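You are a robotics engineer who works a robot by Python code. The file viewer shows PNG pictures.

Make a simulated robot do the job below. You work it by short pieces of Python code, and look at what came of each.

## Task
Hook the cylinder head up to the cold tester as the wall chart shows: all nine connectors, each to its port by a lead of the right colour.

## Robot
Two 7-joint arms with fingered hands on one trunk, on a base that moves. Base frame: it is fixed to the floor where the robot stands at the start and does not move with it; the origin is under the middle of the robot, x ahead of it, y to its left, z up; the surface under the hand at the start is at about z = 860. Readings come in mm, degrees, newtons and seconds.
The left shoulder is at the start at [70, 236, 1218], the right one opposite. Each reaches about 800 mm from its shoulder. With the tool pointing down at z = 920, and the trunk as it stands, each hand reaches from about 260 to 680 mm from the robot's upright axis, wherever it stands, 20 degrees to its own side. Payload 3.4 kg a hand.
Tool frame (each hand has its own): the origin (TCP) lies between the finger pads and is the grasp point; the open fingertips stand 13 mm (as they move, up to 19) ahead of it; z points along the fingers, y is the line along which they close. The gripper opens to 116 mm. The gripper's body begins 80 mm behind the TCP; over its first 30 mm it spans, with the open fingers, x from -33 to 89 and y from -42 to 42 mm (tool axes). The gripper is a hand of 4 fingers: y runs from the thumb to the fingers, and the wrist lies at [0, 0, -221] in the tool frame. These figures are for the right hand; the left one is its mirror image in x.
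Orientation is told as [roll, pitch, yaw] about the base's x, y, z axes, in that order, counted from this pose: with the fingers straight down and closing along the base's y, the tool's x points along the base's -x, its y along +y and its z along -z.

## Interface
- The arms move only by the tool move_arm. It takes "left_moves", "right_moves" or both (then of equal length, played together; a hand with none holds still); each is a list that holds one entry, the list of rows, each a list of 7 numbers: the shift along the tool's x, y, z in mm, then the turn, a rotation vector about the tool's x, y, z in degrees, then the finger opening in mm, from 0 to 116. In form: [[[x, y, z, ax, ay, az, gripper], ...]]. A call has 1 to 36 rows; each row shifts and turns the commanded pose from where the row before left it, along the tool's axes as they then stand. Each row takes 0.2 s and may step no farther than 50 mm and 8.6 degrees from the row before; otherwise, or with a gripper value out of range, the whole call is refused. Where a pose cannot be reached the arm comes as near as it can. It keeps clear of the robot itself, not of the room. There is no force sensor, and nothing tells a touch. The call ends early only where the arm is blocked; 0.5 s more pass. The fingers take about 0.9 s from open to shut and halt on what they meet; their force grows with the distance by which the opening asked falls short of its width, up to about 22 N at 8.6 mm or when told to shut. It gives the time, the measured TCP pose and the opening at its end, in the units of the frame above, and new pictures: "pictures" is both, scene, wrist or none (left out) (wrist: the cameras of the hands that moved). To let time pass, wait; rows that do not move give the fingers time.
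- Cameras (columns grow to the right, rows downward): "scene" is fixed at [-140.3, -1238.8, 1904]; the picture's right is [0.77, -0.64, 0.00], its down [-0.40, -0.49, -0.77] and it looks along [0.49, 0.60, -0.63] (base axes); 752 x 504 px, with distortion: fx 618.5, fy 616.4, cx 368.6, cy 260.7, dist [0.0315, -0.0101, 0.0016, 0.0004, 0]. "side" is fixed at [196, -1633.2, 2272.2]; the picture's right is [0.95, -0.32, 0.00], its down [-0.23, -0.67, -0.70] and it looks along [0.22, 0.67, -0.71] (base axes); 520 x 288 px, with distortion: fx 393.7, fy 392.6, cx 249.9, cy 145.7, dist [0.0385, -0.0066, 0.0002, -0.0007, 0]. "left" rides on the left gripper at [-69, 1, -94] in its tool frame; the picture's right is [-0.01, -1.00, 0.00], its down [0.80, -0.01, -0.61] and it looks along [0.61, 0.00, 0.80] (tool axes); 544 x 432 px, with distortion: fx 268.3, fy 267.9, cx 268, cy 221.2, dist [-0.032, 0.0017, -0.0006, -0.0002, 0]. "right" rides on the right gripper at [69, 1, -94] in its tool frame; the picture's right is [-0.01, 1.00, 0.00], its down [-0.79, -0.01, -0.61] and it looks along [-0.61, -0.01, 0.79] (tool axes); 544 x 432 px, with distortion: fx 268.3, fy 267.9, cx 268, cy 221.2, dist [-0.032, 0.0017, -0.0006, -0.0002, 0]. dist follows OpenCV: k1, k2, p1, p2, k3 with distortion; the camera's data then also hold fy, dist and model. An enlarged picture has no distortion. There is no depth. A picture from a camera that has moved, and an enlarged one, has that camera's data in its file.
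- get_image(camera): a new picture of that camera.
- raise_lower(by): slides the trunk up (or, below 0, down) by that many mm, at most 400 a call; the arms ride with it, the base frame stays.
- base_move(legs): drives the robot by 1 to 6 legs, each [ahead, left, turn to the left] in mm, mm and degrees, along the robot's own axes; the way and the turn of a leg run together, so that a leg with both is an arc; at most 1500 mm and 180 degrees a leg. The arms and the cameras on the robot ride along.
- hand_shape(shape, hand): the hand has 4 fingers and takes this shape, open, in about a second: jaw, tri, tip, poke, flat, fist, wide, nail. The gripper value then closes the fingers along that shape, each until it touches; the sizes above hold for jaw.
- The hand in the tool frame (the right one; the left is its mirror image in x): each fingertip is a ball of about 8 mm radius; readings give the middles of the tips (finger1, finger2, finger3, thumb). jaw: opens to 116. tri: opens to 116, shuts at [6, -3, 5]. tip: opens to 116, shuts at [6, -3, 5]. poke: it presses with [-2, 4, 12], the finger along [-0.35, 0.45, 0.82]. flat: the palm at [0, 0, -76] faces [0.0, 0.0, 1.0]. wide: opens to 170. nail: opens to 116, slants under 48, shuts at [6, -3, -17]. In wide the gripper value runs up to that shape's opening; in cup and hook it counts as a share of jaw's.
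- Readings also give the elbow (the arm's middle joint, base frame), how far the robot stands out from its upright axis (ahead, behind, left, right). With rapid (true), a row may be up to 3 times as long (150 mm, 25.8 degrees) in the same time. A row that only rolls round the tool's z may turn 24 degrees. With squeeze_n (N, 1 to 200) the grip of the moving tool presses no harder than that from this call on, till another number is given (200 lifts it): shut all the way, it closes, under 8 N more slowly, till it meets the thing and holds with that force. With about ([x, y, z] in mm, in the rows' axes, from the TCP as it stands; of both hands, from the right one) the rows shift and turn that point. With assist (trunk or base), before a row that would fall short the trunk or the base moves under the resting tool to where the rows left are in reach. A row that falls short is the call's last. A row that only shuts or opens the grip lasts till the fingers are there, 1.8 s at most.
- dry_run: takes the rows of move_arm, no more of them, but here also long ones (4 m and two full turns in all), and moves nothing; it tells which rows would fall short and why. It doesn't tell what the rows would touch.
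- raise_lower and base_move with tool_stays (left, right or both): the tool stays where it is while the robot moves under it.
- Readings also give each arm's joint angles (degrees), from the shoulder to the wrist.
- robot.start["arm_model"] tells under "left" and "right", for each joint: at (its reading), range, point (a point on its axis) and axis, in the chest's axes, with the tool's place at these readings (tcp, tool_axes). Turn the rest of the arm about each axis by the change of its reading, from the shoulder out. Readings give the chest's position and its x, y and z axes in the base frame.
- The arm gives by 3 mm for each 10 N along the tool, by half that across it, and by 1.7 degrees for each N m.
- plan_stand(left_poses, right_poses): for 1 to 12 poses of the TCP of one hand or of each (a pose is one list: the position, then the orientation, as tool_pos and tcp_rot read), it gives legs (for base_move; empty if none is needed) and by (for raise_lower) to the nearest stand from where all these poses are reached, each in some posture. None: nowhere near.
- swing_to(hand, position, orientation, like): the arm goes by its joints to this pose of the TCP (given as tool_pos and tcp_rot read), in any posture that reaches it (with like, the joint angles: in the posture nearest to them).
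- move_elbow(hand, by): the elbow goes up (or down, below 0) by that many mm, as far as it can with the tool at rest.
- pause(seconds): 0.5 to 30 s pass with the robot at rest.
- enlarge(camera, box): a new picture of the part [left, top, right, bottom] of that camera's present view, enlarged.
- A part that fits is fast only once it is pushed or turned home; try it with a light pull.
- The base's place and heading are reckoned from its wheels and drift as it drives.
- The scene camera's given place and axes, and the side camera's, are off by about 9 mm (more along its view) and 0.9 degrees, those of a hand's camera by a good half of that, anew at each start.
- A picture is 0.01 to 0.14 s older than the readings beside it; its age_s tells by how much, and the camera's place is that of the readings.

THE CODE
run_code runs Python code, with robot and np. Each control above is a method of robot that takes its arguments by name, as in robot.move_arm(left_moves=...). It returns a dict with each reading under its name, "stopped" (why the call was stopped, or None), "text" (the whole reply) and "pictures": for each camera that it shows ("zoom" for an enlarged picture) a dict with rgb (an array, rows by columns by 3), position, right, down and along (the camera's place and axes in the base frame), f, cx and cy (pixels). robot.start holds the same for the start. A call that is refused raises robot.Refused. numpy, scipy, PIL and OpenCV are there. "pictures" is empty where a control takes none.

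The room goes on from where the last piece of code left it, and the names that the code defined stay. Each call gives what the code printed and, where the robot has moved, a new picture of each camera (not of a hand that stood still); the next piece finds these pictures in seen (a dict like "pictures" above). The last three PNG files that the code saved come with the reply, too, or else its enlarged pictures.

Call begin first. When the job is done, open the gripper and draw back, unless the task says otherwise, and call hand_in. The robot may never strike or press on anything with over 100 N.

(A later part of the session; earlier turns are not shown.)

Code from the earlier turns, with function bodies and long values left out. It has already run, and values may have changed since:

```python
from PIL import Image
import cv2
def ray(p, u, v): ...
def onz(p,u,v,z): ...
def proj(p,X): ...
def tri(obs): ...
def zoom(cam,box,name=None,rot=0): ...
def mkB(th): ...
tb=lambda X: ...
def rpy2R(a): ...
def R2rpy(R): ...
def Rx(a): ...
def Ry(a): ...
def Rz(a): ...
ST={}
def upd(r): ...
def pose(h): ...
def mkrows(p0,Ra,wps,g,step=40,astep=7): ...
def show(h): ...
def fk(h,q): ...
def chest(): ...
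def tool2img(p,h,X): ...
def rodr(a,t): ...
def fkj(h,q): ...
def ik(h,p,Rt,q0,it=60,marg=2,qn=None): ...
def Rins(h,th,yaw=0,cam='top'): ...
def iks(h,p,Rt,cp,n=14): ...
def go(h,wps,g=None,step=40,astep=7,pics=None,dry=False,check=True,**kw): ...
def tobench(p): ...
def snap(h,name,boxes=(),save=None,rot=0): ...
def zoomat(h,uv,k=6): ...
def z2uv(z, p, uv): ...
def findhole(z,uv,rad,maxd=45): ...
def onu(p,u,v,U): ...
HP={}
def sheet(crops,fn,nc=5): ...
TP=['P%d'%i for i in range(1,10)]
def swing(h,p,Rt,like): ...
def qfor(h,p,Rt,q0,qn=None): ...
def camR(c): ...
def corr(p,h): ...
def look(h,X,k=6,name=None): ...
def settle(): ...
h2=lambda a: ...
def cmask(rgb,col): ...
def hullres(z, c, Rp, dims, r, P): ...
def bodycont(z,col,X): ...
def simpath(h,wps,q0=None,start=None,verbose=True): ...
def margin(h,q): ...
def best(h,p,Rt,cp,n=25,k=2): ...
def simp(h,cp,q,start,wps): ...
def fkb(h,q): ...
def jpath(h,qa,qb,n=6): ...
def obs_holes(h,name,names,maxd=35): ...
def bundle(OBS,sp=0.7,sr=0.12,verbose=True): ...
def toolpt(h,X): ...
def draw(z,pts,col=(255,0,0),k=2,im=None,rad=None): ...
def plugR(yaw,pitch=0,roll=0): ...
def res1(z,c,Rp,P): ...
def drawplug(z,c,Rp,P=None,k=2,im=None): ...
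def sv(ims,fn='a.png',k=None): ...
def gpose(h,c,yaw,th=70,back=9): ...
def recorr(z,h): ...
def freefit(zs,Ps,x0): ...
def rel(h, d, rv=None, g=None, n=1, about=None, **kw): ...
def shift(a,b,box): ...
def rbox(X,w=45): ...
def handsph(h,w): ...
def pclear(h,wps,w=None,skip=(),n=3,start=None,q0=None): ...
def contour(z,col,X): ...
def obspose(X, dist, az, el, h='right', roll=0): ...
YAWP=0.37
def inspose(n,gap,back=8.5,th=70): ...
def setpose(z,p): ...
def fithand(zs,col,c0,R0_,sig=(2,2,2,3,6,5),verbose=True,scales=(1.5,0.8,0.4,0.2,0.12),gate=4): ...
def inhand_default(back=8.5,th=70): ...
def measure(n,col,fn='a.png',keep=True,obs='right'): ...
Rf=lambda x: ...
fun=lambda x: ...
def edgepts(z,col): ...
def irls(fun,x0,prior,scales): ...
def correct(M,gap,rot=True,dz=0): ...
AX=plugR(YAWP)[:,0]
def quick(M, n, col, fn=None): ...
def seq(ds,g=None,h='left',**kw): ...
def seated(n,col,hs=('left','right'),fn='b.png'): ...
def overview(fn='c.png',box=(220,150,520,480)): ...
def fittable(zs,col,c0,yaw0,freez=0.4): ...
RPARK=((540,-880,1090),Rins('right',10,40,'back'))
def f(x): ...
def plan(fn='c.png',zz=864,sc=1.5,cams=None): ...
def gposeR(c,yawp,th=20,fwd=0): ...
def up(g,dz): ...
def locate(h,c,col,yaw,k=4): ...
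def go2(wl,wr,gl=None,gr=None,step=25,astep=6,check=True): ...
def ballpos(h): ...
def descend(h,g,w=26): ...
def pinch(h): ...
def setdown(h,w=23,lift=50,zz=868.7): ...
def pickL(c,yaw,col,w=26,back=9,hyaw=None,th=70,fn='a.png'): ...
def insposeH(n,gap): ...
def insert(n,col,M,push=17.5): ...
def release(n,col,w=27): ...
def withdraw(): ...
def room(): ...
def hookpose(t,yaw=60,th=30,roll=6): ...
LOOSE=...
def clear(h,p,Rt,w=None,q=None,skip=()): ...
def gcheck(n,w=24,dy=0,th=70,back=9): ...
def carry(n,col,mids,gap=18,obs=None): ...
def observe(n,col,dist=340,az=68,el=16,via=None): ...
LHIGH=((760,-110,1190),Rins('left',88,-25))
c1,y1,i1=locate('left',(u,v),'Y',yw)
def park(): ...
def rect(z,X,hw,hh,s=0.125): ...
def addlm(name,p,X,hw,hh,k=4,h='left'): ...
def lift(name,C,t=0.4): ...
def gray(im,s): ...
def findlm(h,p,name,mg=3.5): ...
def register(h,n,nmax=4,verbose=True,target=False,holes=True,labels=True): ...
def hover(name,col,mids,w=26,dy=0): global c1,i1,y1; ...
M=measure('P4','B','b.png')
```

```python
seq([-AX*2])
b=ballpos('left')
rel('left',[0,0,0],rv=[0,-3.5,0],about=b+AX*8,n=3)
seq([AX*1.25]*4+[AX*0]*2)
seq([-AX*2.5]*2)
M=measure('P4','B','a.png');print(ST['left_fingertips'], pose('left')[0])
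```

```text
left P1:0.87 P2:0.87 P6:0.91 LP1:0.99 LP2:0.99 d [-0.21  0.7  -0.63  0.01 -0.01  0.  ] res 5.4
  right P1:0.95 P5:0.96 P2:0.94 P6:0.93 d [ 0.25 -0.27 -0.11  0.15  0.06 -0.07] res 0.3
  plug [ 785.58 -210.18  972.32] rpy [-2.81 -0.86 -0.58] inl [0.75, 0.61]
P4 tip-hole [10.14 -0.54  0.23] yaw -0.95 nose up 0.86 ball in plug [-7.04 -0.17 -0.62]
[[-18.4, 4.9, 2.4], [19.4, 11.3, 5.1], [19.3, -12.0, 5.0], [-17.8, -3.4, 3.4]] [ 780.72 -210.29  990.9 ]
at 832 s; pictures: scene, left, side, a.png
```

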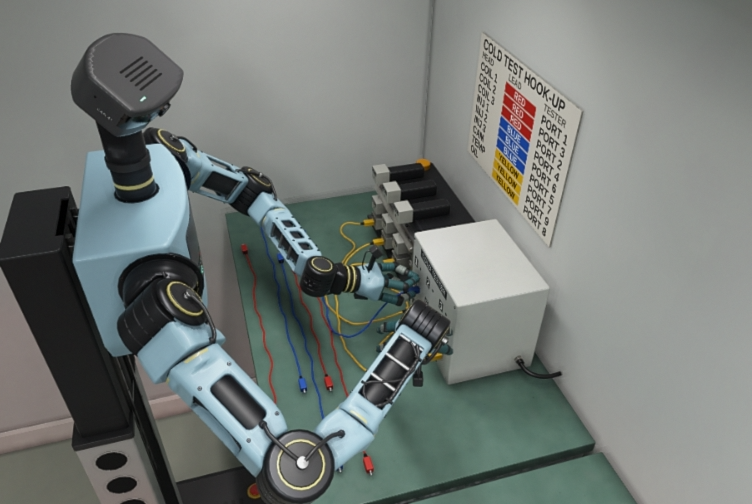

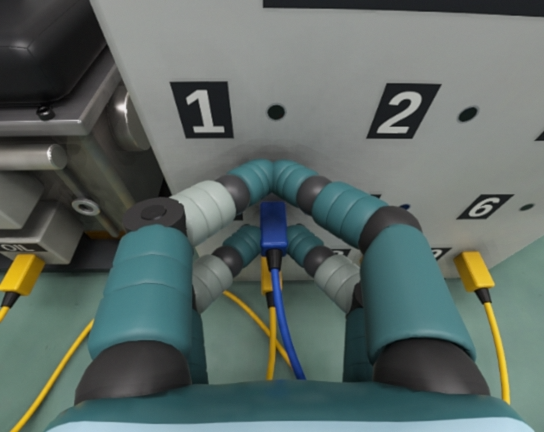

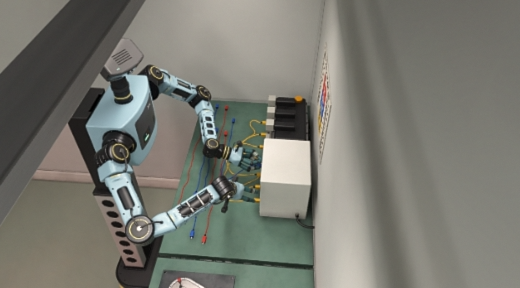

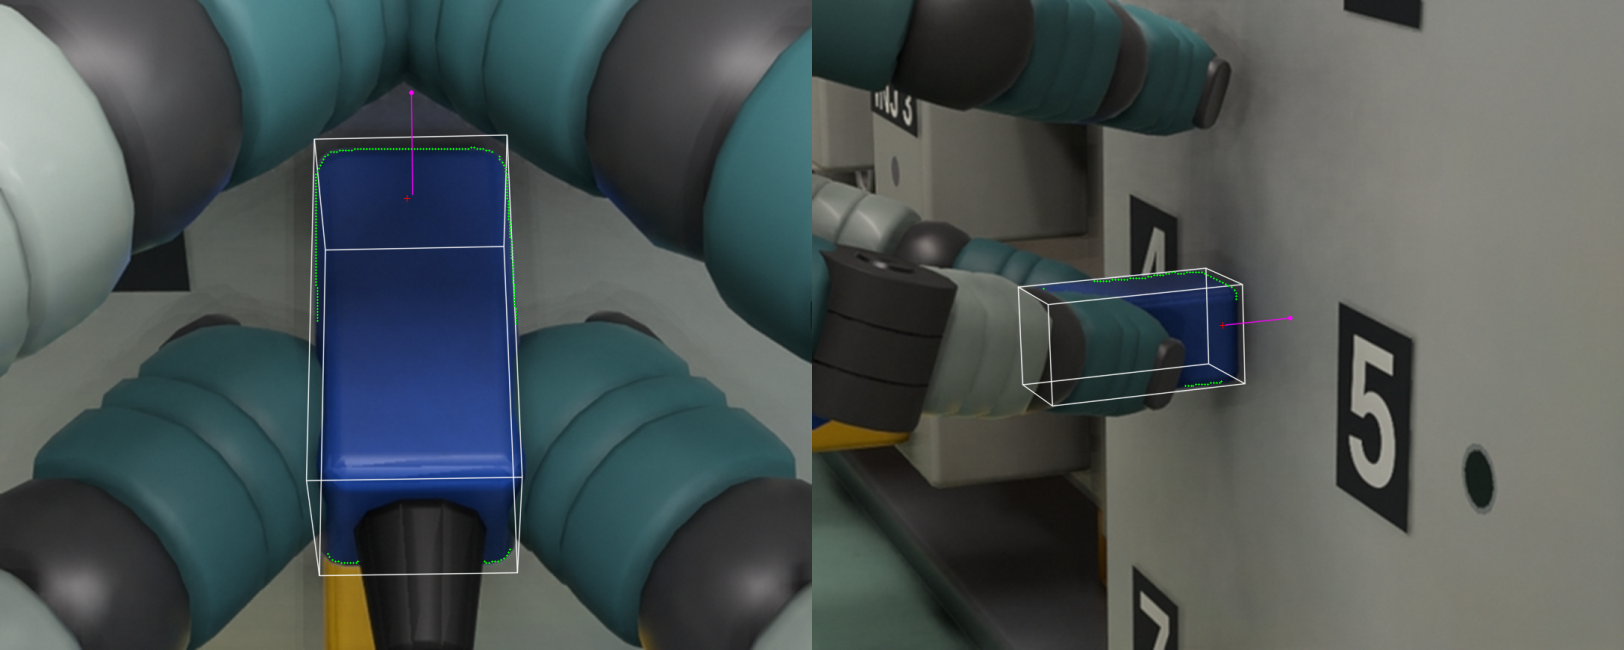

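```python
release('P4','B'); withdraw(); park(); plan()
```

```text
left P1:0.88 P2:0.89 P6:0.92 LP1:0.99 LP2:1.00 d [-0.72 -0.22  0.28 -0.02 -0.04  0.02] res 5.4
  right P1:0.96 P5:0.98 P2:0.96 P6:0.94 d [ 0.88 -0.39  0.98  0.12  0.02 -0.04] res 0.4
  plug [ 785.46 -210.27  972.49] rpy [-3.37  0.09  0.23] inl [0.81, 0.74]
P4 tip-hole [10.02 -0.29  0.  ] yaw -0.14 nose up -0.09 ball in plug [-7.95 -0.25  0.27]
P4 seated depth [ 9.93 -0.07  0.32] rpy [-1.01 -1.18  0.28]
right clear [('tester', 23.4), ('plugP9', 120.9), ('table', 147.5)] ikerr 0.3 q [  34.  117.  -56.   90.  123.  -68. -156.]
left clear [('plugP4', 42.1), ('tester', 48.4), ('COIL3', 86.0)] ikerr 0.3 q [ 54.  76. -73. 133. 153.  32.  11.]
at 843 s; pictures: scene, right, left, side, b.png, c.png
```

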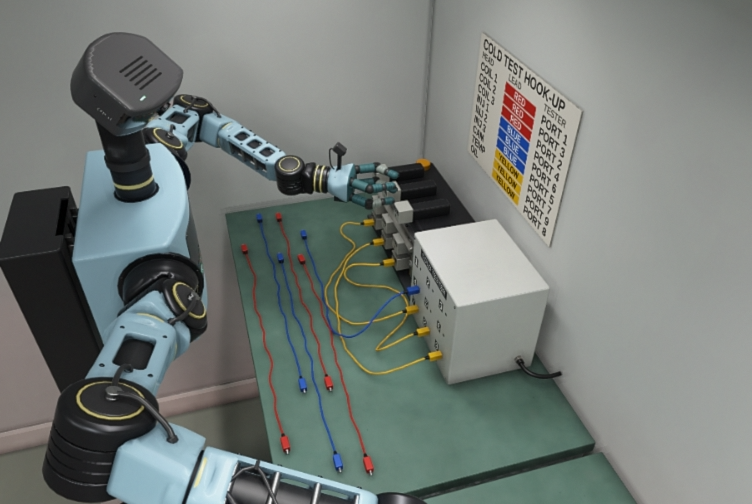

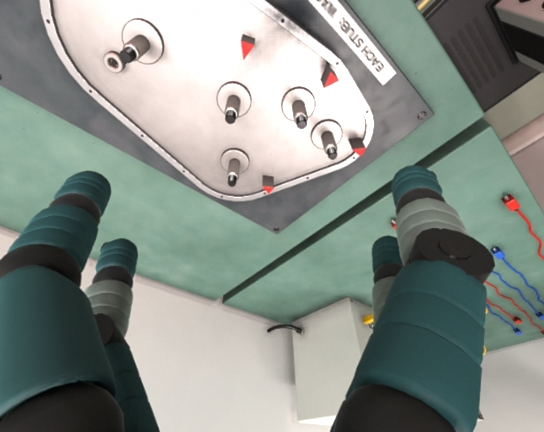

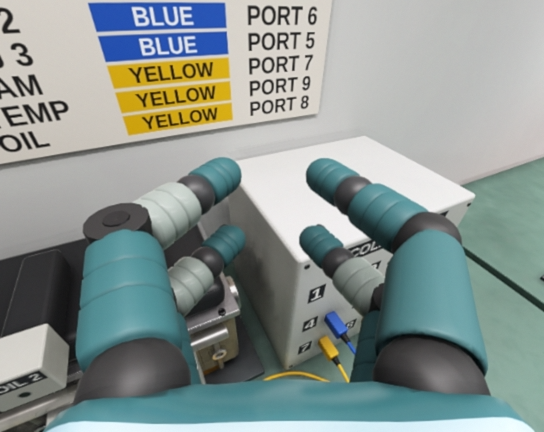

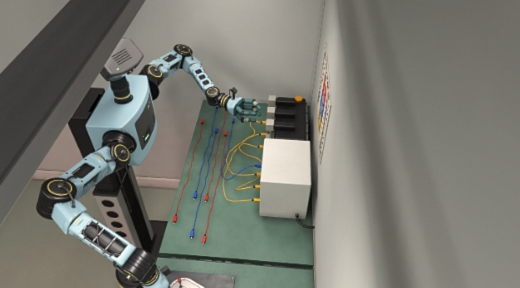

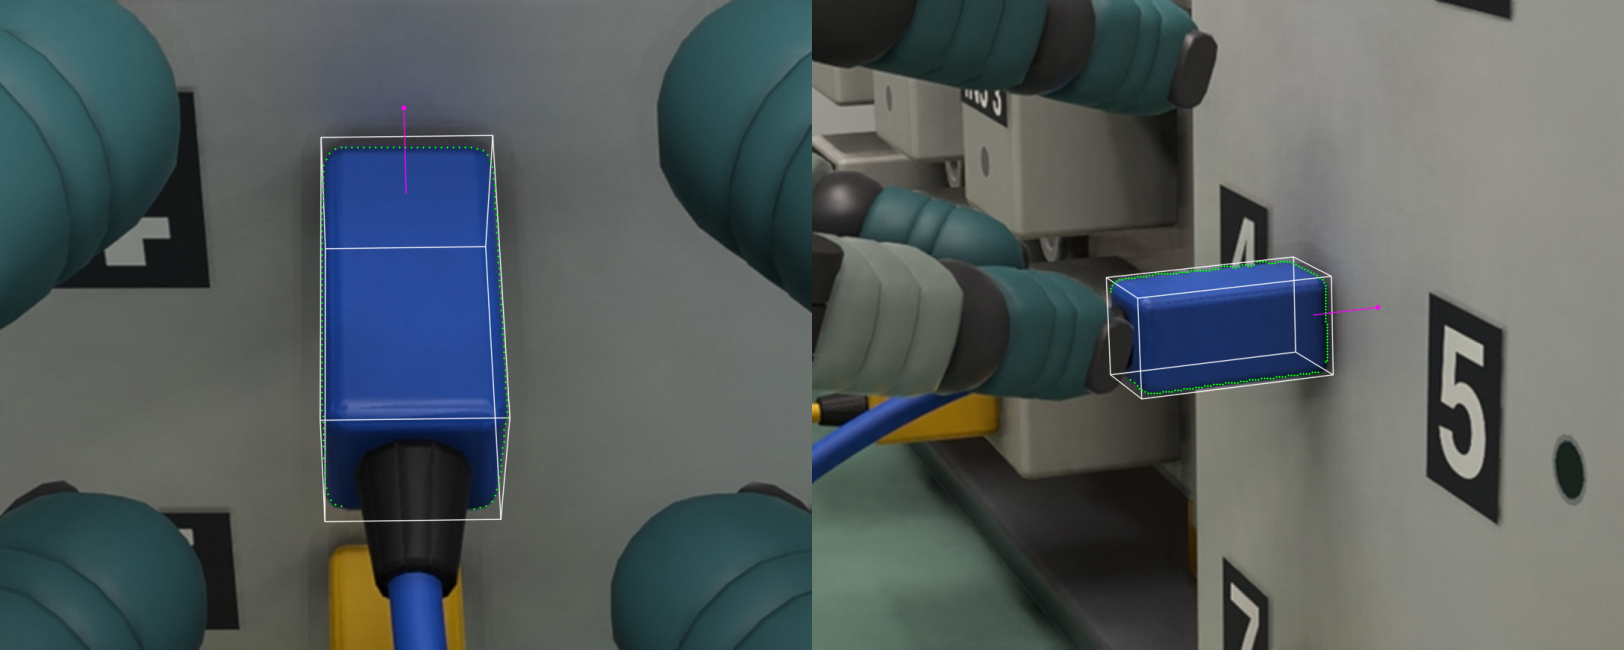

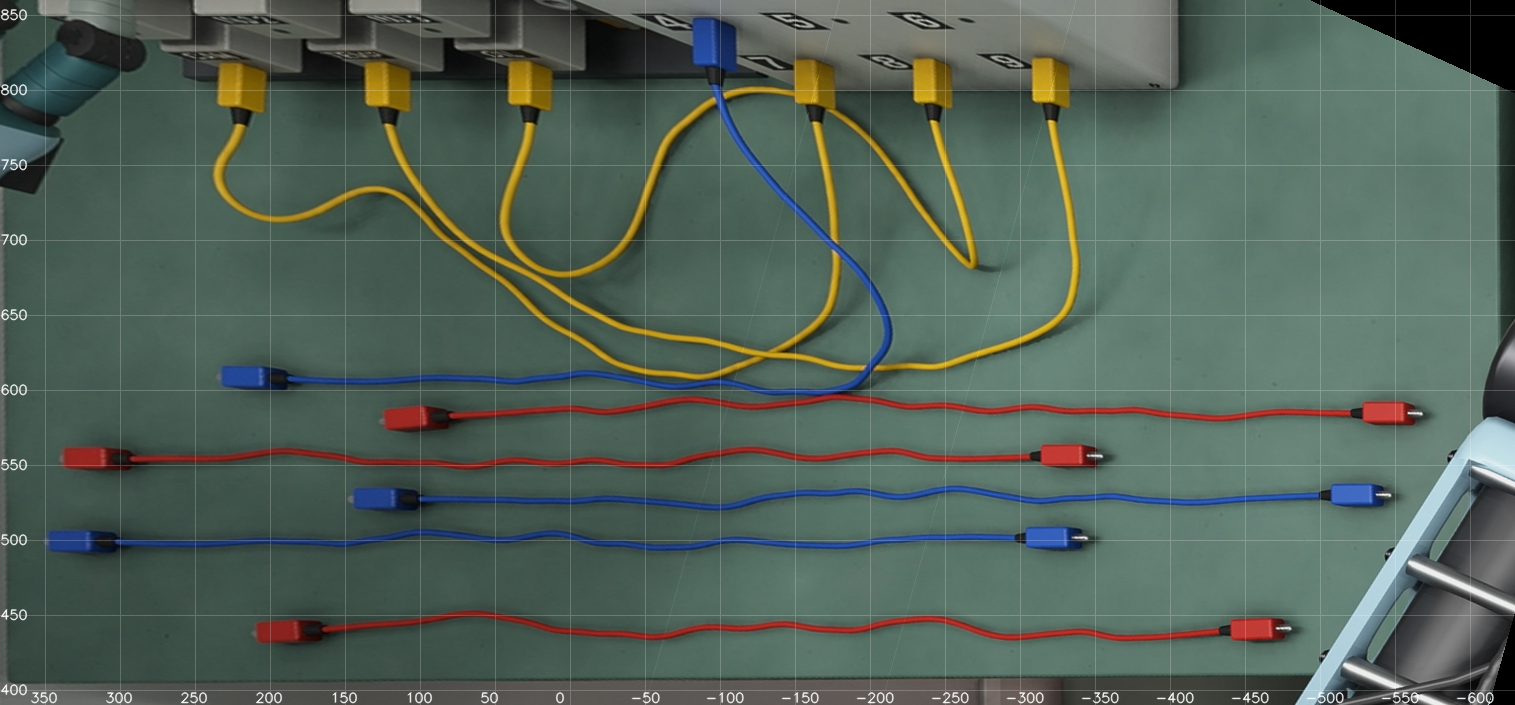

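```python
hover('B1L','B',[((710,-80,1120),Rins('left',85,-10)),((680,40,1020),Rins('left',75,25)),((640,150,980),Rins('left',70,65))])
```

```text
B1L [('R2L', 11.7), ('B2L', 32.8), ('R3L', 84.1)]
left clear [('B1L', 31.6), ('table', 43.0), ('R2L', 47.0)] ikerr 0.0 q [ 10.  42. -38.  95. 158. 114.  23.]
plug on table [608.93 206.75 865.8   88.89] inliers [0.97]
left pos [612.77 199.91 931.2 ] rpy [ -0.3  -70.3   90.44] w 25.5 q [10.1, 41.9, -37.5, 95.1, 157.8, 114.4, 23.2] elbow [ 350.92  127.35 1087.2 ]
at 848 s; pictures: scene, left, side, a.png
```

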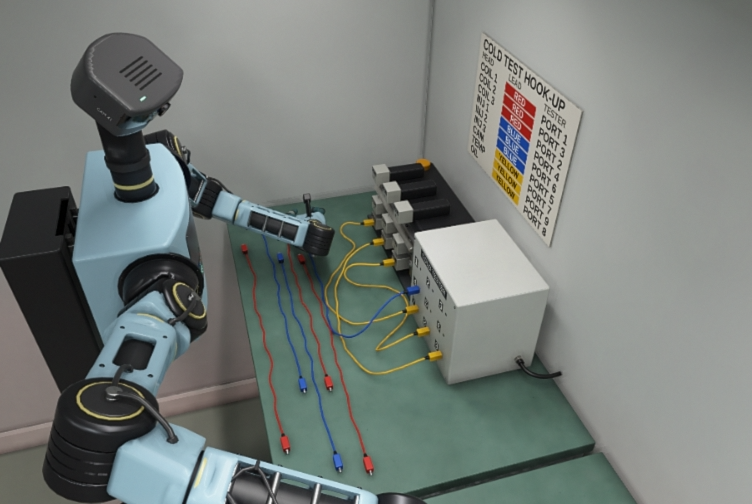

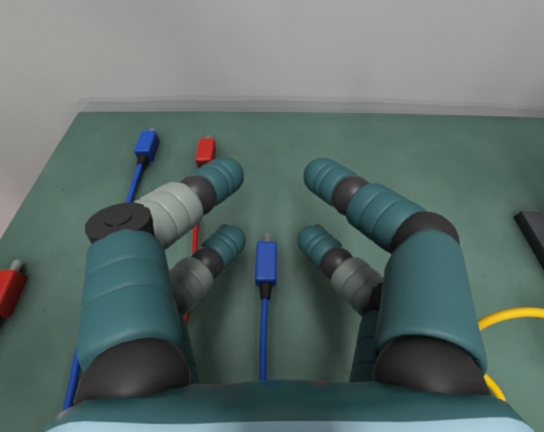

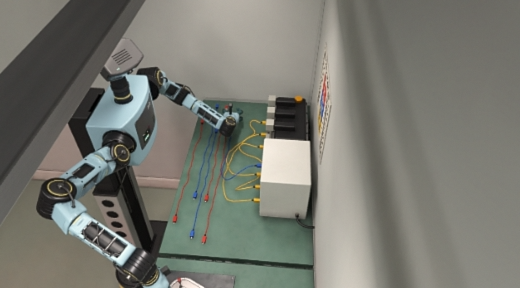

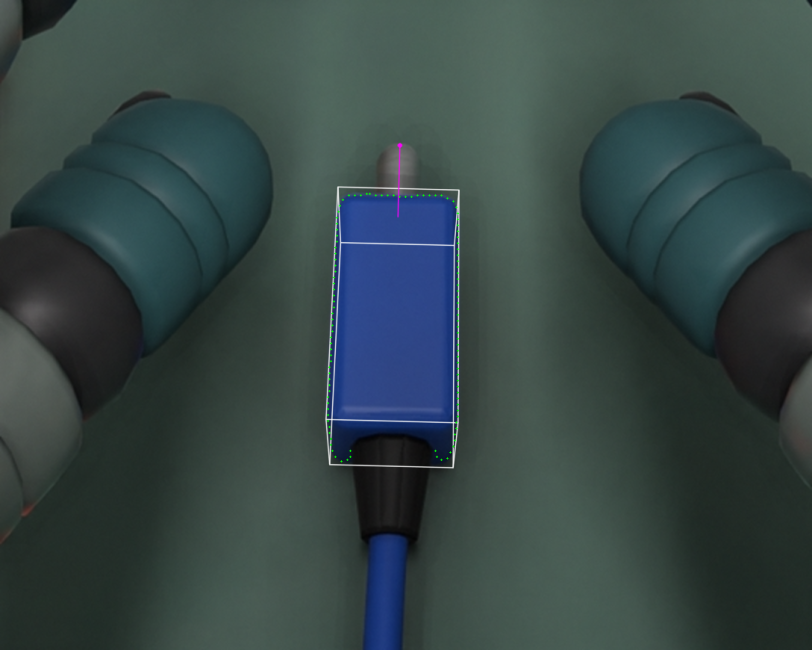

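```python
del LOOSE['B1L']
pickL(c1,y1,'B',w=26,back=10)
mids=[gpose('left',(620,220,960),86),gpose('left',(680,265,1030),65),gpose('left',(720,220,1010),30)]
g=insposeH('INJ1',18);wp=mids+[(g[0]+[-25,0,8],g[1]),g,insposeH('INJ1',-10)]
pclear('left',wp,w=10,skip=['table'],n=5);go('left',wp,dry=True)
```

```text
plug on table [607.81 206.11 865.8   89.11] inliers [0.96]
ball [608.62 195.77 866.98]
tips [[-18.6, 4.5, 3.6], [18.5, 11.5, 4.9], [18.9, -12.3, 5.1], [-17.7, -4.6, 2.9]]
  plug [607.53 203.48 892.32] rpy [ 0.15  0.16 90.17] inl [0.72]
ball in plug [-9.04 -0.41  0.95]
left clear [('INJ1', 6.5), ('rail', 17.0), ('CAM', 26.6), ('plugCAM', 36.2), ('body', 37.0)] ikerr 0.5 q [-11.  68. -16. 101. 151.  15.   7.]
every row is in reach
at 855 s; pictures: scene, left, side, a.png
```

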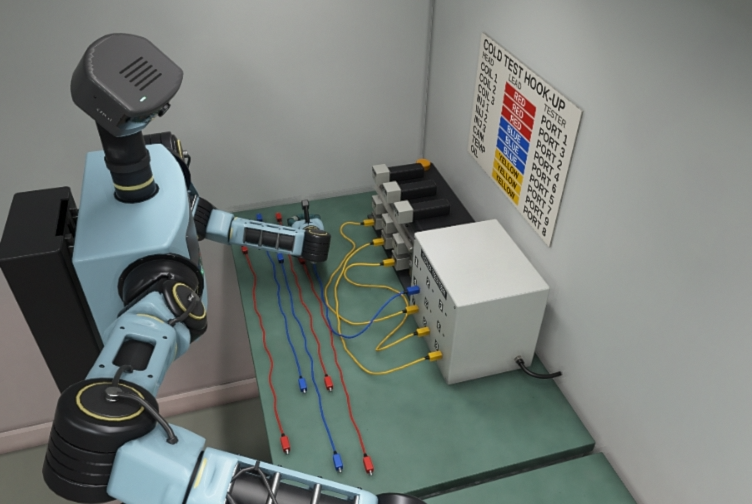

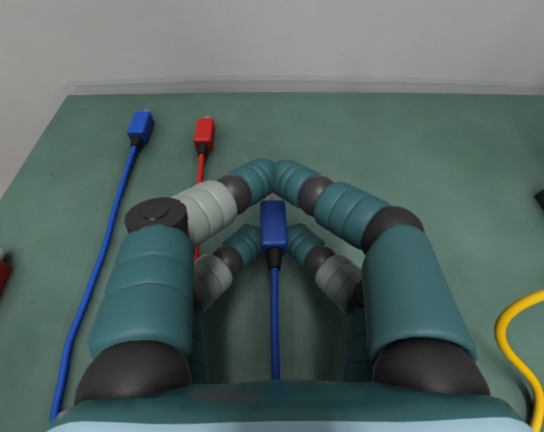

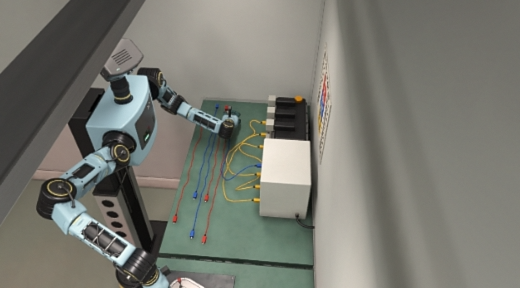

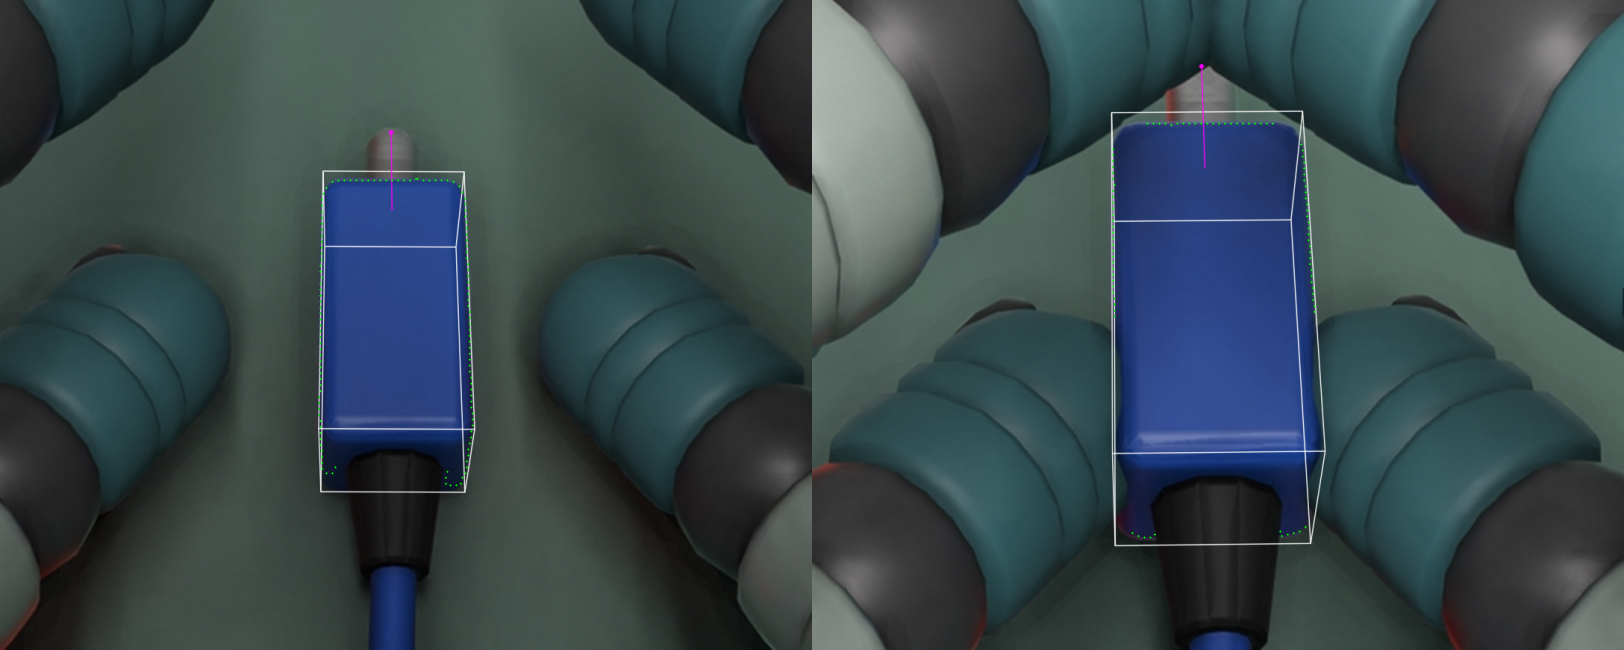

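```python
carry('INJ1','B',mids)
o=obspose(HP['INJ1']-[15,0,0],390,70,18);print(o[0])
wp=[((660,-500,1070),o[1]),((660,-300,1060),o[1]),o]
pclear('right',wp,n=5);go('right',wp,dry=True)
```

```text
left clear [('INJ1', 31.3), ('plugCAM', 36.6), ('R2L', 43.5)] ikerr 0.5 q [-26.  68.  -4. 106. 147.  16.   9.]
left pos [748.3  151.58 983.1 ] rpy [  0.8  -70.2   -1.56] w 2.2 q [-27.4, 66.0, -1.3, 105.8, 146.0, 14.0, 8.2] elbow [ 265.39  208.81 1183.5 ]
[ 694.55  -88.35 1045.03]
right clear [('tester', 40.7), ('COIL3', 48.0), ('plugP4', 50.1), ('rail', 54.7), ('body', 62.2)] ikerr 0.3 q [ 60.  -1. -68.  81.  55. -70. -89.]
every row is in reach
at 860 s; pictures: scene, left, side
```

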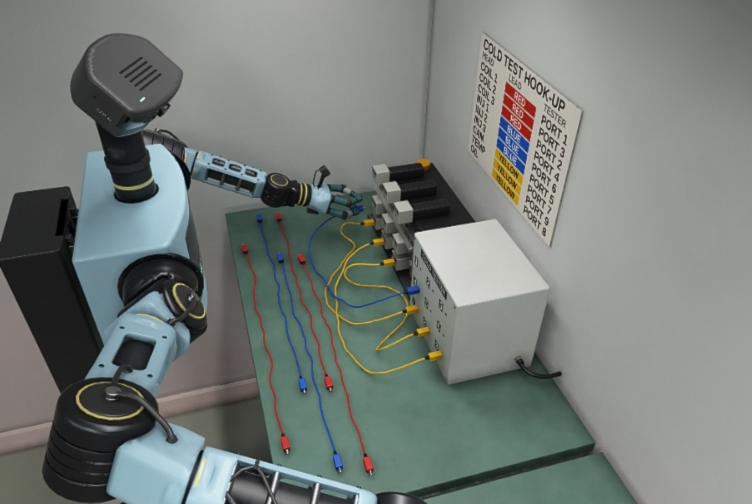

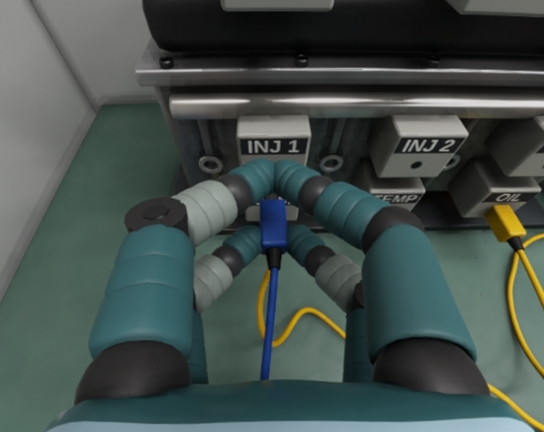

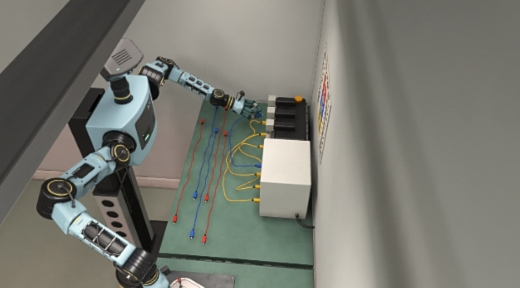

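```python
go('right',wp);M=measure('INJ1','B','b.png')
```

```text
left INJ2:0.86 LINJ1a:0.98 LINJ1b:0.99 LINJ2a:0.99 LINJ2b:0.99 d [ 0.03  0.31 -0.91 -0.04 -0.08  0.01] res 3.4
  right INJ2:0.89 COIL1:0.91 COIL2:0.89 INJ3:0.89 d [ 0.82  0.21  0.36 -0.04 -0.    0.07] res 0.4
  plug [754.09 153.93 963.02] rpy [-1.5  -2.51  0.85] inl [0.79, 0.46]
INJ1 tip-hole [-18.92   3.03   0.53] yaw 0.48 nose up 2.51 ball in plug [-8.19 -1.41 -1.03]
at 866 s; pictures: scene, right, side, b.png
```

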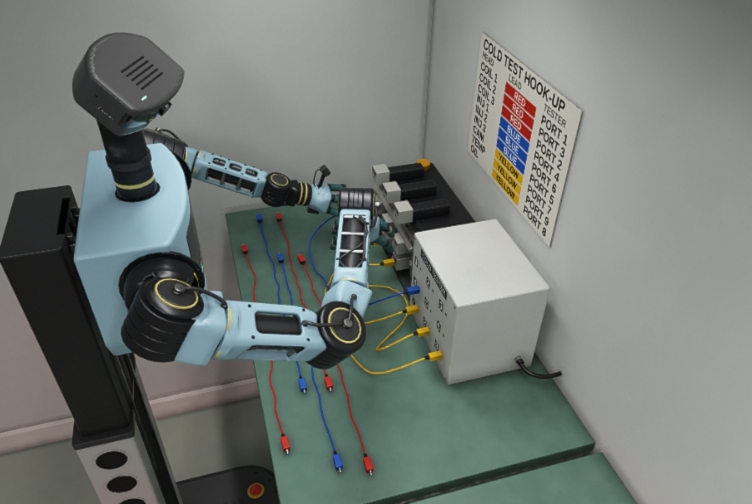

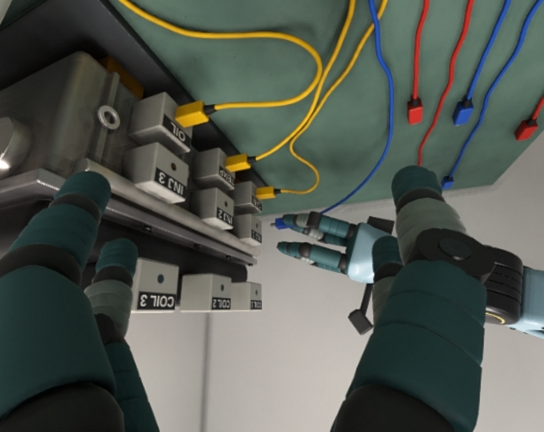

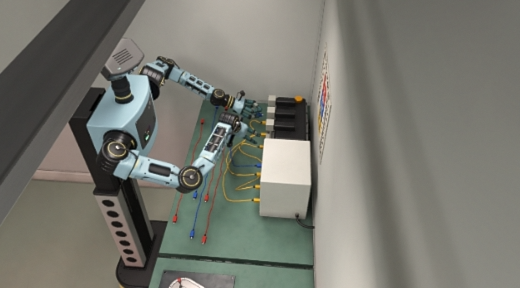

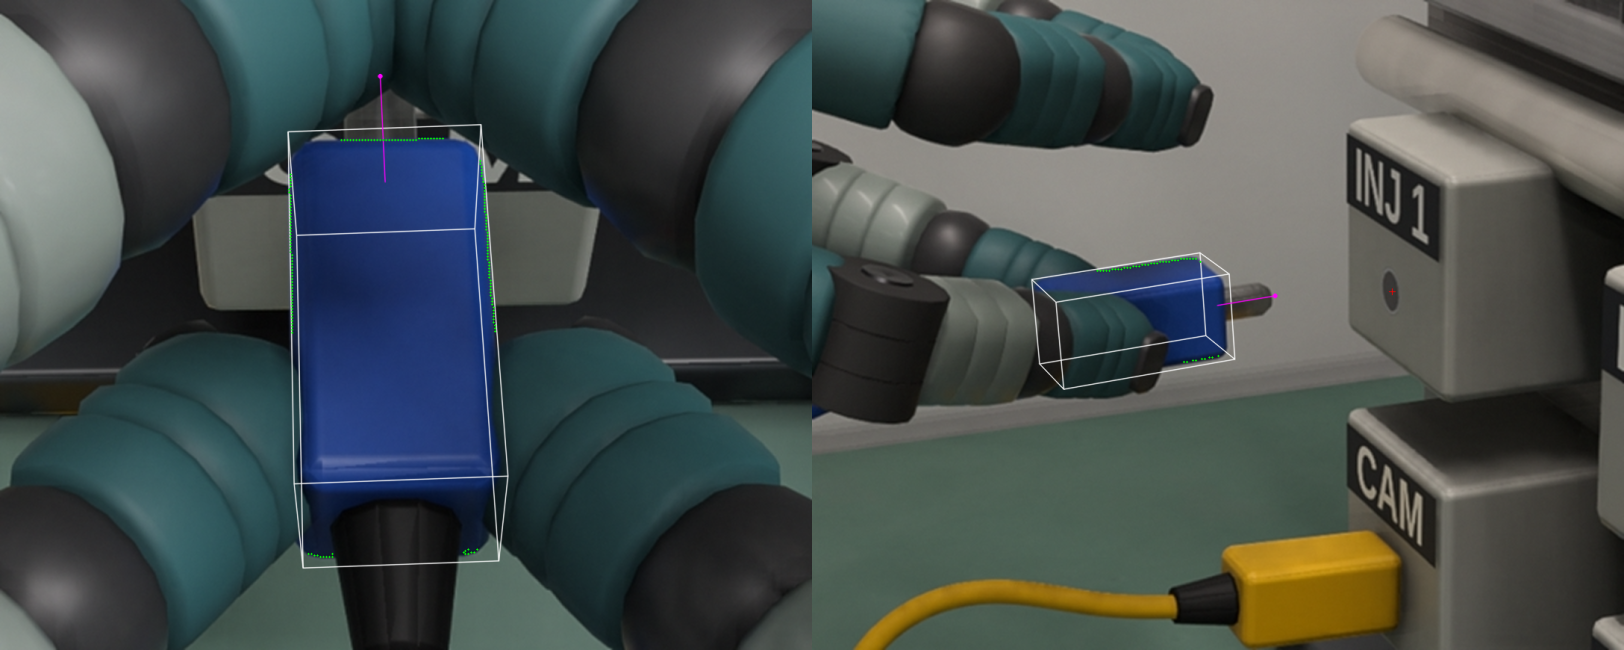

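```python
z=M['zs'][1];P=edgepts(z,'B');im=cv2.resize(z['rgb'],None,fx=4,fy=4,interpolation=cv2.INTER_CUBIC)
im=np.clip(im.astype(float)*1.8,0,255).astype(np.uint8)
print(P.shape,P[:3],z['rgb'].shape)
for x,y in P: cv2.circle(im,(int((x+.5)*4),int((y+.5)*4)),1,(0,255,0),-1)
c=proj(z,M['c'])[0]*4
Image.fromarray(im[int(c[1])-300:int(c[1])+300,int(c[0])-450:int(c[0])+450][::-1,::-1]).save('c.png')
```

```text
(191, 2) [[292. 192.]
 [291. 193.]
 [290. 193.]] (435, 544, 3)
at 866 s; pictures: c.png
```

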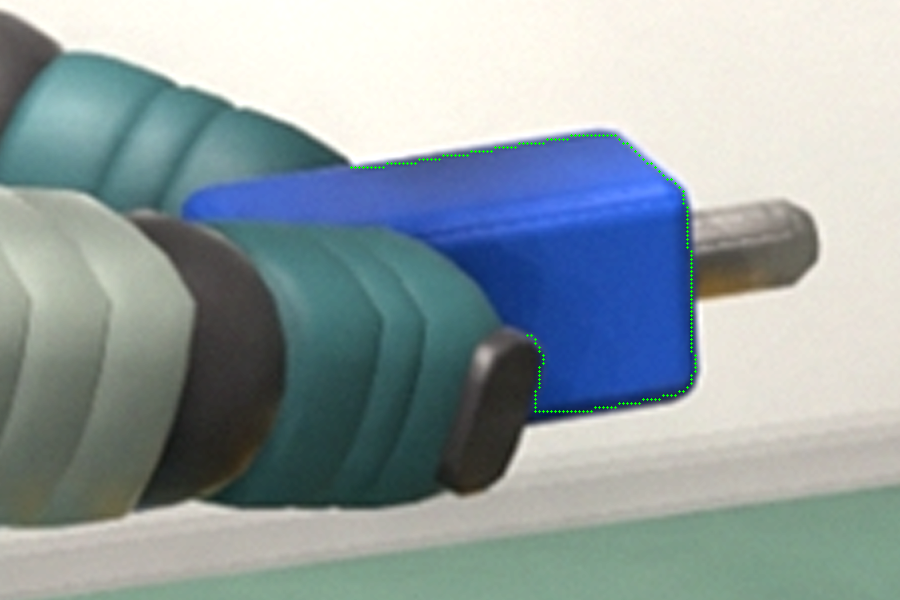

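```python
def cmask(rgb,col):
    hsv=cv2.cvtColor(cv2.GaussianBlur(rgb,(0,0),0.6),cv2.COLOR_RGB2HSV).astype(int);H,S_,V=hsv[...,0],hsv[...,1],hsv[...,2]
    if col=='R': m=((H<10)|(H>168))&(S_>90)&(V>28)
    if col=='Y': m=(H>14)&(H<36)&(S_>120)&(V>45)
    if col=='B': m=(H>103)&(H<126)&(S_>85)&(V>26)
    return m
def insert(n,col,M,push=17.5):
    correct(M,3);M=measure(n,col,'a.png')
    for k in range(3):
        if np.abs(M['d'][1:]).max()<0.7 and abs(M['yaw'])<1.6 and abs(M['up'])<1.6: break
        correct(M,3,rot=max(abs(M['yaw']),abs(M['up']))>1);M=measure(n,col,'a.png')
    else: raise RuntimeError('not centred')
    A=plugR(YAWP);d=A@(np.array([4.7,0,0])-M['d'])
    lat=d-AX*(d@AX);fw=AX*(d@AX)
    seq([lat+fw*0.2,fw*0.2,fw*0.2,fw*0.2,fw*0.2])
    M=measure(n,col,'a.png')
    if M['d'][0]<1.2 or np.abs(M['d'][1:]).max()>1.0:
        seq([-AX*4,-AX*4]);raise RuntimeError('pin did not enter')
    if n in TP:   # draw the upper finger pair back from the flat face
        seq([AX*2.5]*2);rel('left',[0,0,0],rv=[0,-2.5,0],about=ballpos('left')+AX*8,n=2);s=(push-9.7)/4;seq([AX*s]*4+[AX*0]*2)
    else:
        s=(push-4.7)/6;seq([AX*s]*6+[AX*0]*2)
    seq([-AX*2.5]*2)
    M=measure(n,col,'a.png');print('tips',ST['left_fingertips'])
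    if M['d'][0]<9.6: raise RuntimeError('not home')
    return M
M=measure('INJ1','B','b.png')
M=insert('INJ1','B',M); release('INJ1','B'); withdraw()
```

```text
left INJ2:0.86 LINJ1a:0.98 LINJ1b:0.99 LINJ2a:0.99 LINJ2b:0.99 d [ 0.03  0.31 -0.91 -0.04 -0.08  0.01] res 3.4
  right INJ2:0.89 COIL1:0.91 COIL2:0.89 INJ3:0.89 d [ 0.81  0.19  0.36 -0.04 -0.    0.07] res 0.4
  plug [754.03 153.92 963.14] rpy [-1.54 -2.61  0.94] inl [0.74, 0.49]
INJ1 tip-hole [-18.98   3.06   0.7 ] yaw 0.57 nose up 2.61 ball in plug [-8.14 -1.38 -1.14]
  left INJ2:0.86 LINJ2a:0.99 LINJ2b:0.99 d [-0.91  0.14 -1.43  0.   -0.14  0.06] res 2.2
  right INJ2:0.91 COIL1:0.90 COIL2:0.89 INJ3:0.89 d [ 0.82  0.31  0.27 -0.03  0.    0.07] res 0.6
  plug [769.44 149.76 964.63] rpy [-2.49  1.12 -0.5 ] inl [0.72, 0.53]
INJ1 tip-hole [-3.58 -1.8   0.64] yaw -0.87 nose up -1.12 ball in plug [-8.5  -0.76  0.09]
  left INJ2:0.86 LINJ2a:0.99 LINJ2b:0.98 d [-0.17  0.74 -2.57 -0.03 -0.09  0.1 ] res 2.9
  right INJ2:0.90 COIL1:0.89 COIL2:0.89 INJ3:0.88 d [ 0.9   0.3   0.24 -0.03 -0.    0.06] res 0.5
  plug [769.42 151.63 963.82] rpy [-3.08  1.71  1.4 ] inl [0.66, 0.55]
INJ1 tip-hole [-3.6   0.86 -0.42] yaw 1.03 nose up -1.71 ball in plug [-8.3  -1.4   0.62]
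  left INJ2:0.86 LINJ2a:0.99 LINJ2b:0.99 d [ 0.35  0.49 -2.16 -0.   -0.05  0.1 ] res 2.6
  right INJ2:0.90 COIL1:0.88 COIL2:0.89 INJ3:0.89 d [ 0.84  0.27  0.28 -0.03 -0.    0.07] res 0.6
  plug [770.09 150.78 963.59] rpy [-3.96 -1.52  0.87] inl [0.64, 0.9]
INJ1 tip-hole [-2.93 -0.21  0.7 ] yaw 0.5 nose up 1.52 ball in plug [-7.55 -1.82 -0.16]
  left INJ2:0.87 LINJ2a:0.99 LINJ2b:0.99 d [-1.07  0.74 -1.49 -0.03 -0.16  0.1 ] res 2.6
  right INJ2:0.90 COIL1:0.90 COIL2:0.89 INJ3:0.89 d [ 0.83  0.19  0.27 -0.05 -0.    0.06] res 0.6
  plug [775.48 151.22 962.13] rpy [-3.59 -3.22  1.28] inl [0.66, 0.82]
INJ1 tip-hole [ 2.44  0.36 -0.06] yaw 0.91 nose up 3.22 ball in plug [-7.57 -1.    0.01]
  left INJ2:0.86 LINJ2a:0.99 LINJ2b:0.99 d [-0.52  0.67 -2.27 -0.01 -0.12  0.1 ] res 2.8
  right INJ2:0.90 COIL1:0.89 COIL2:0.89 INJ3:0.89 d [ 0.86  0.3   0.28 -0.04 -0.01  0.07] res 0.6
  plug [783.1  151.4  962.58] rpy [-3.23 -3.48  0.16] inl [0.67, 0.65]
INJ1 tip-hole [10.05  0.03  0.5 ] yaw -0.21 nose up 3.48 ball in plug [-6.51 -1.3  -0.39]
tips [[-19.9, 4.4, 2.5], [18.3, 11.4, 4.9], [19.6, -11.8, 6.1], [-17.7, -4.6, 2.9]]
  left INJ2:0.88 LINJ2a:0.99 LINJ2b:0.99 d [-0.88  0.72 -1.08  0.01 -0.18  0.11] res 2.9
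  right INJ2:0.89 COIL1:0.90 COIL2:0.89 INJ3:0.89 d [ 0.75  0.25  0.37 -0.03  0.    0.07] res 0.4
  plug [782.94 151.48 962.57] rpy [-3.2  -3.12  0.17] inl [0.79, 0.79]
INJ1 tip-hole [9.91 0.12 0.35] yaw -0.2 nose up 3.12 ball in plug [-7.9  -1.58  0.24]
INJ1 seated depth [ 9.7  -0.34  0.46] rpy [-0.54 -2.78  0.16]
at 878 s; pictures: scene, left, side, a.png, b.png
```

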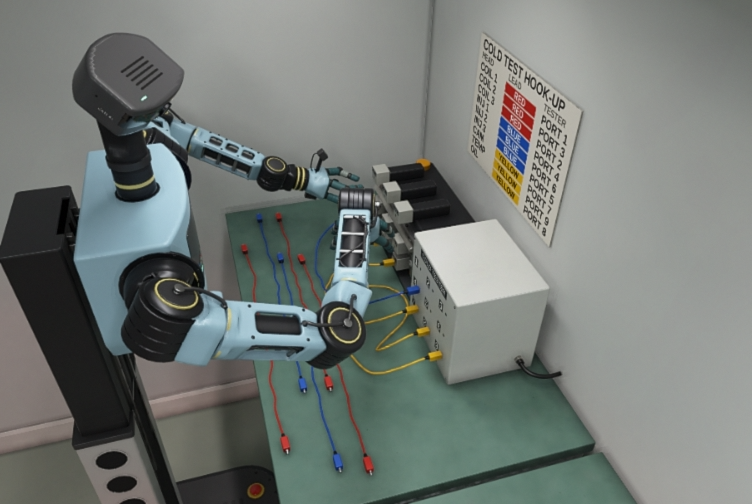

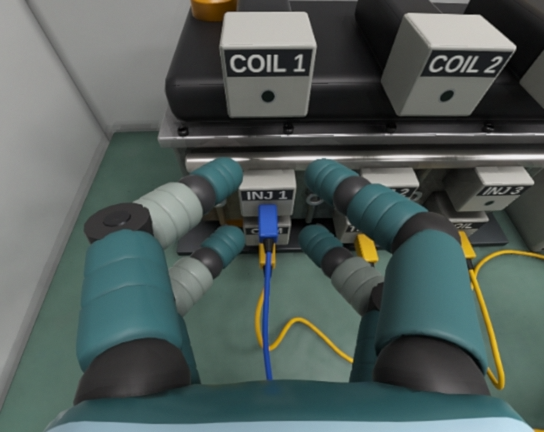

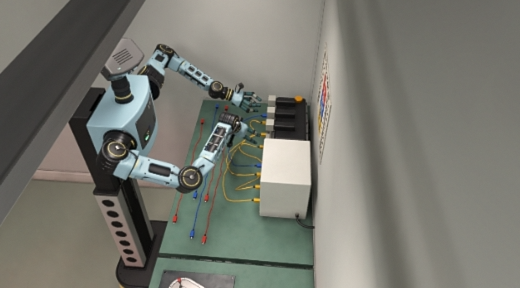

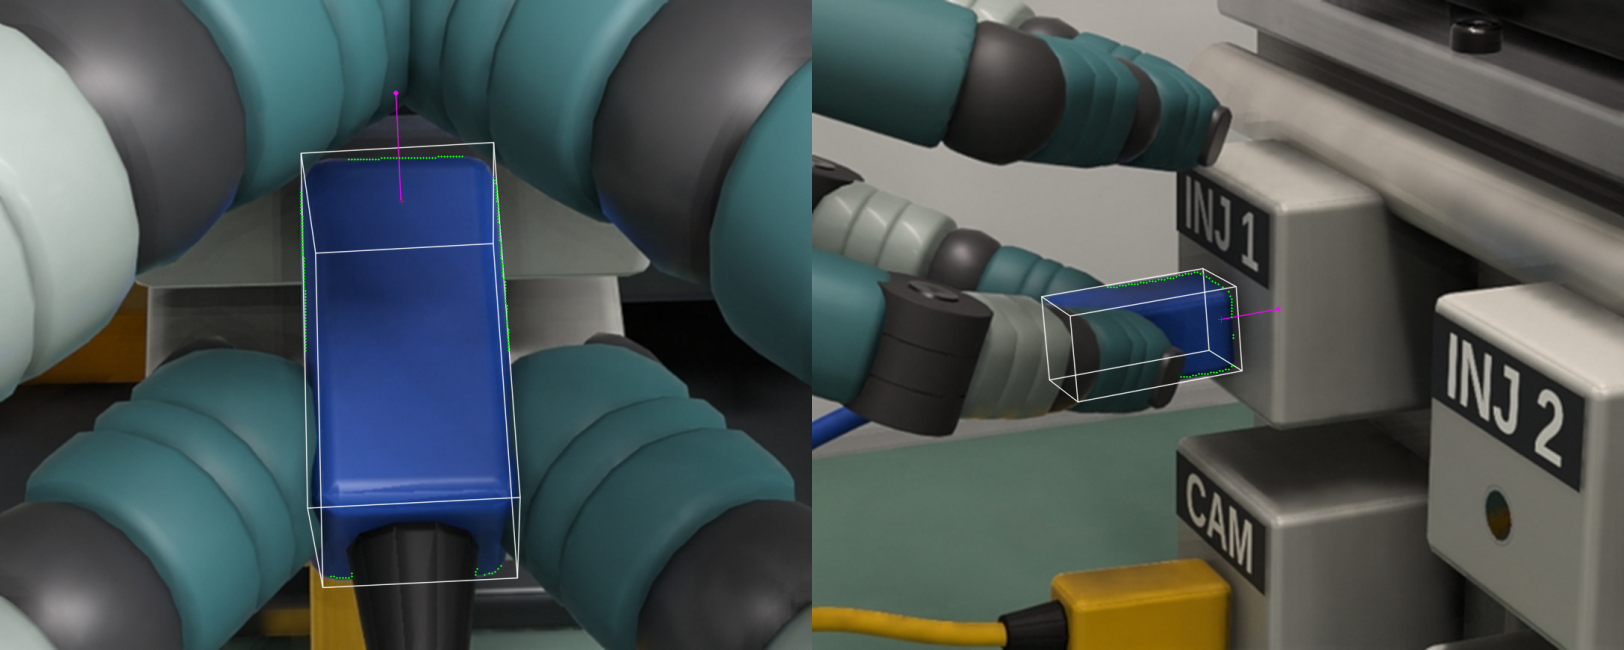

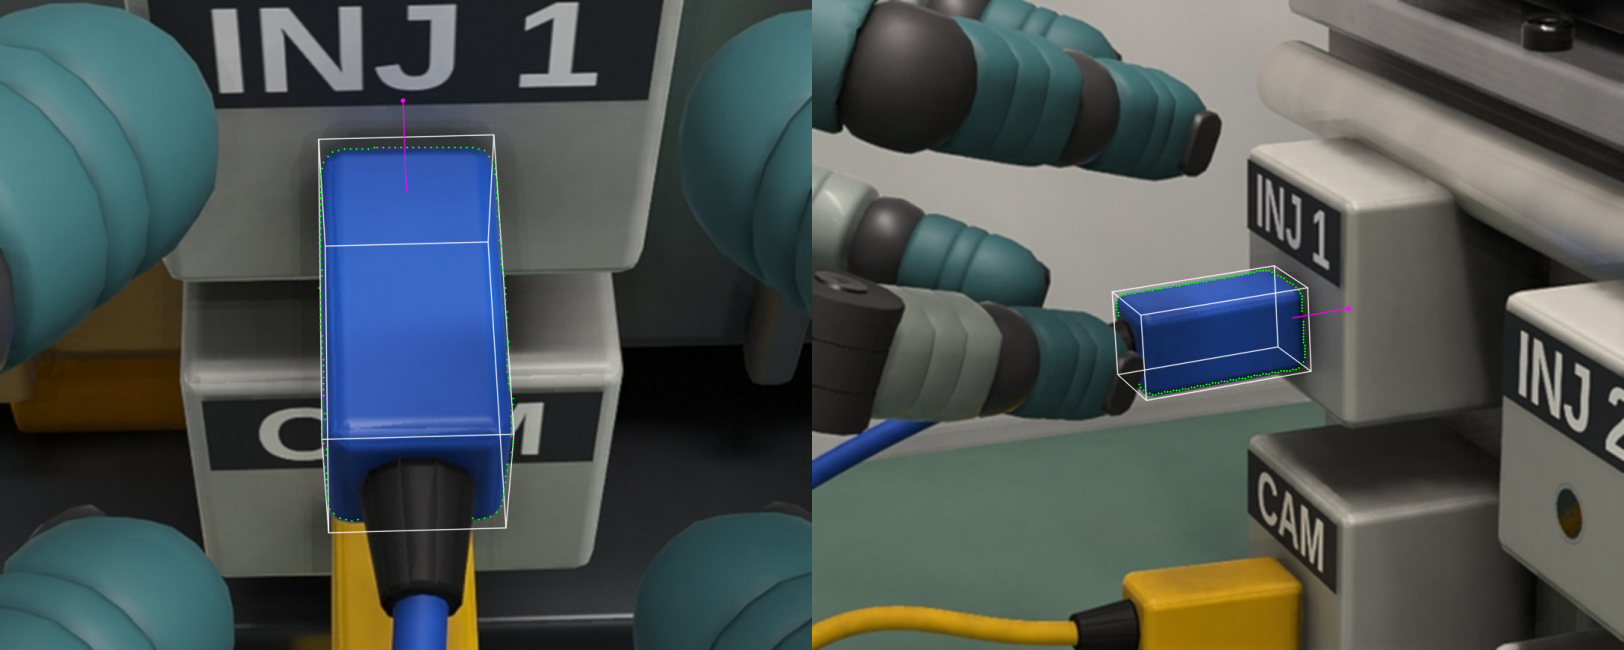

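```python
def parkR():
    p,Rc=pose('right');wr=[]
    if p[1]>-400: wr=[((min(p[0],660),min(p[1]-120,-300),max(p[2],1060)),Rc),((660,-500,max(p[2],1070)),Rc)]
    wr+=[RPARK];assert pclear('right',wr)>4;go('right',wr)
def parkL():
    p,Rc=pose('left')
    wl=[(np.array([min(p[0],720),p[1],max(p[2],1040)]),Rc),((715,-110,1150),Rins('left',85,-15)),LHIGH]
    assert pclear('left',wl)>4;go('left',wl)
def park(): parkR();parkL()
park();plan()
```

```text
right clear [('tester', 36.3), ('plugP4', 49.9), ('rail', 55.0)] ikerr 0.3 q [  32.  117.  -55.   89.  124.  -68. -157.]
left clear [('plugINJ1', 44.1), ('COIL1', 46.3), ('COIL2', 60.8)] ikerr 0.3 q [-53. 116.  29. 133. 142.  45.  42.]
at 888 s; pictures: scene, right, left, side, c.png
```

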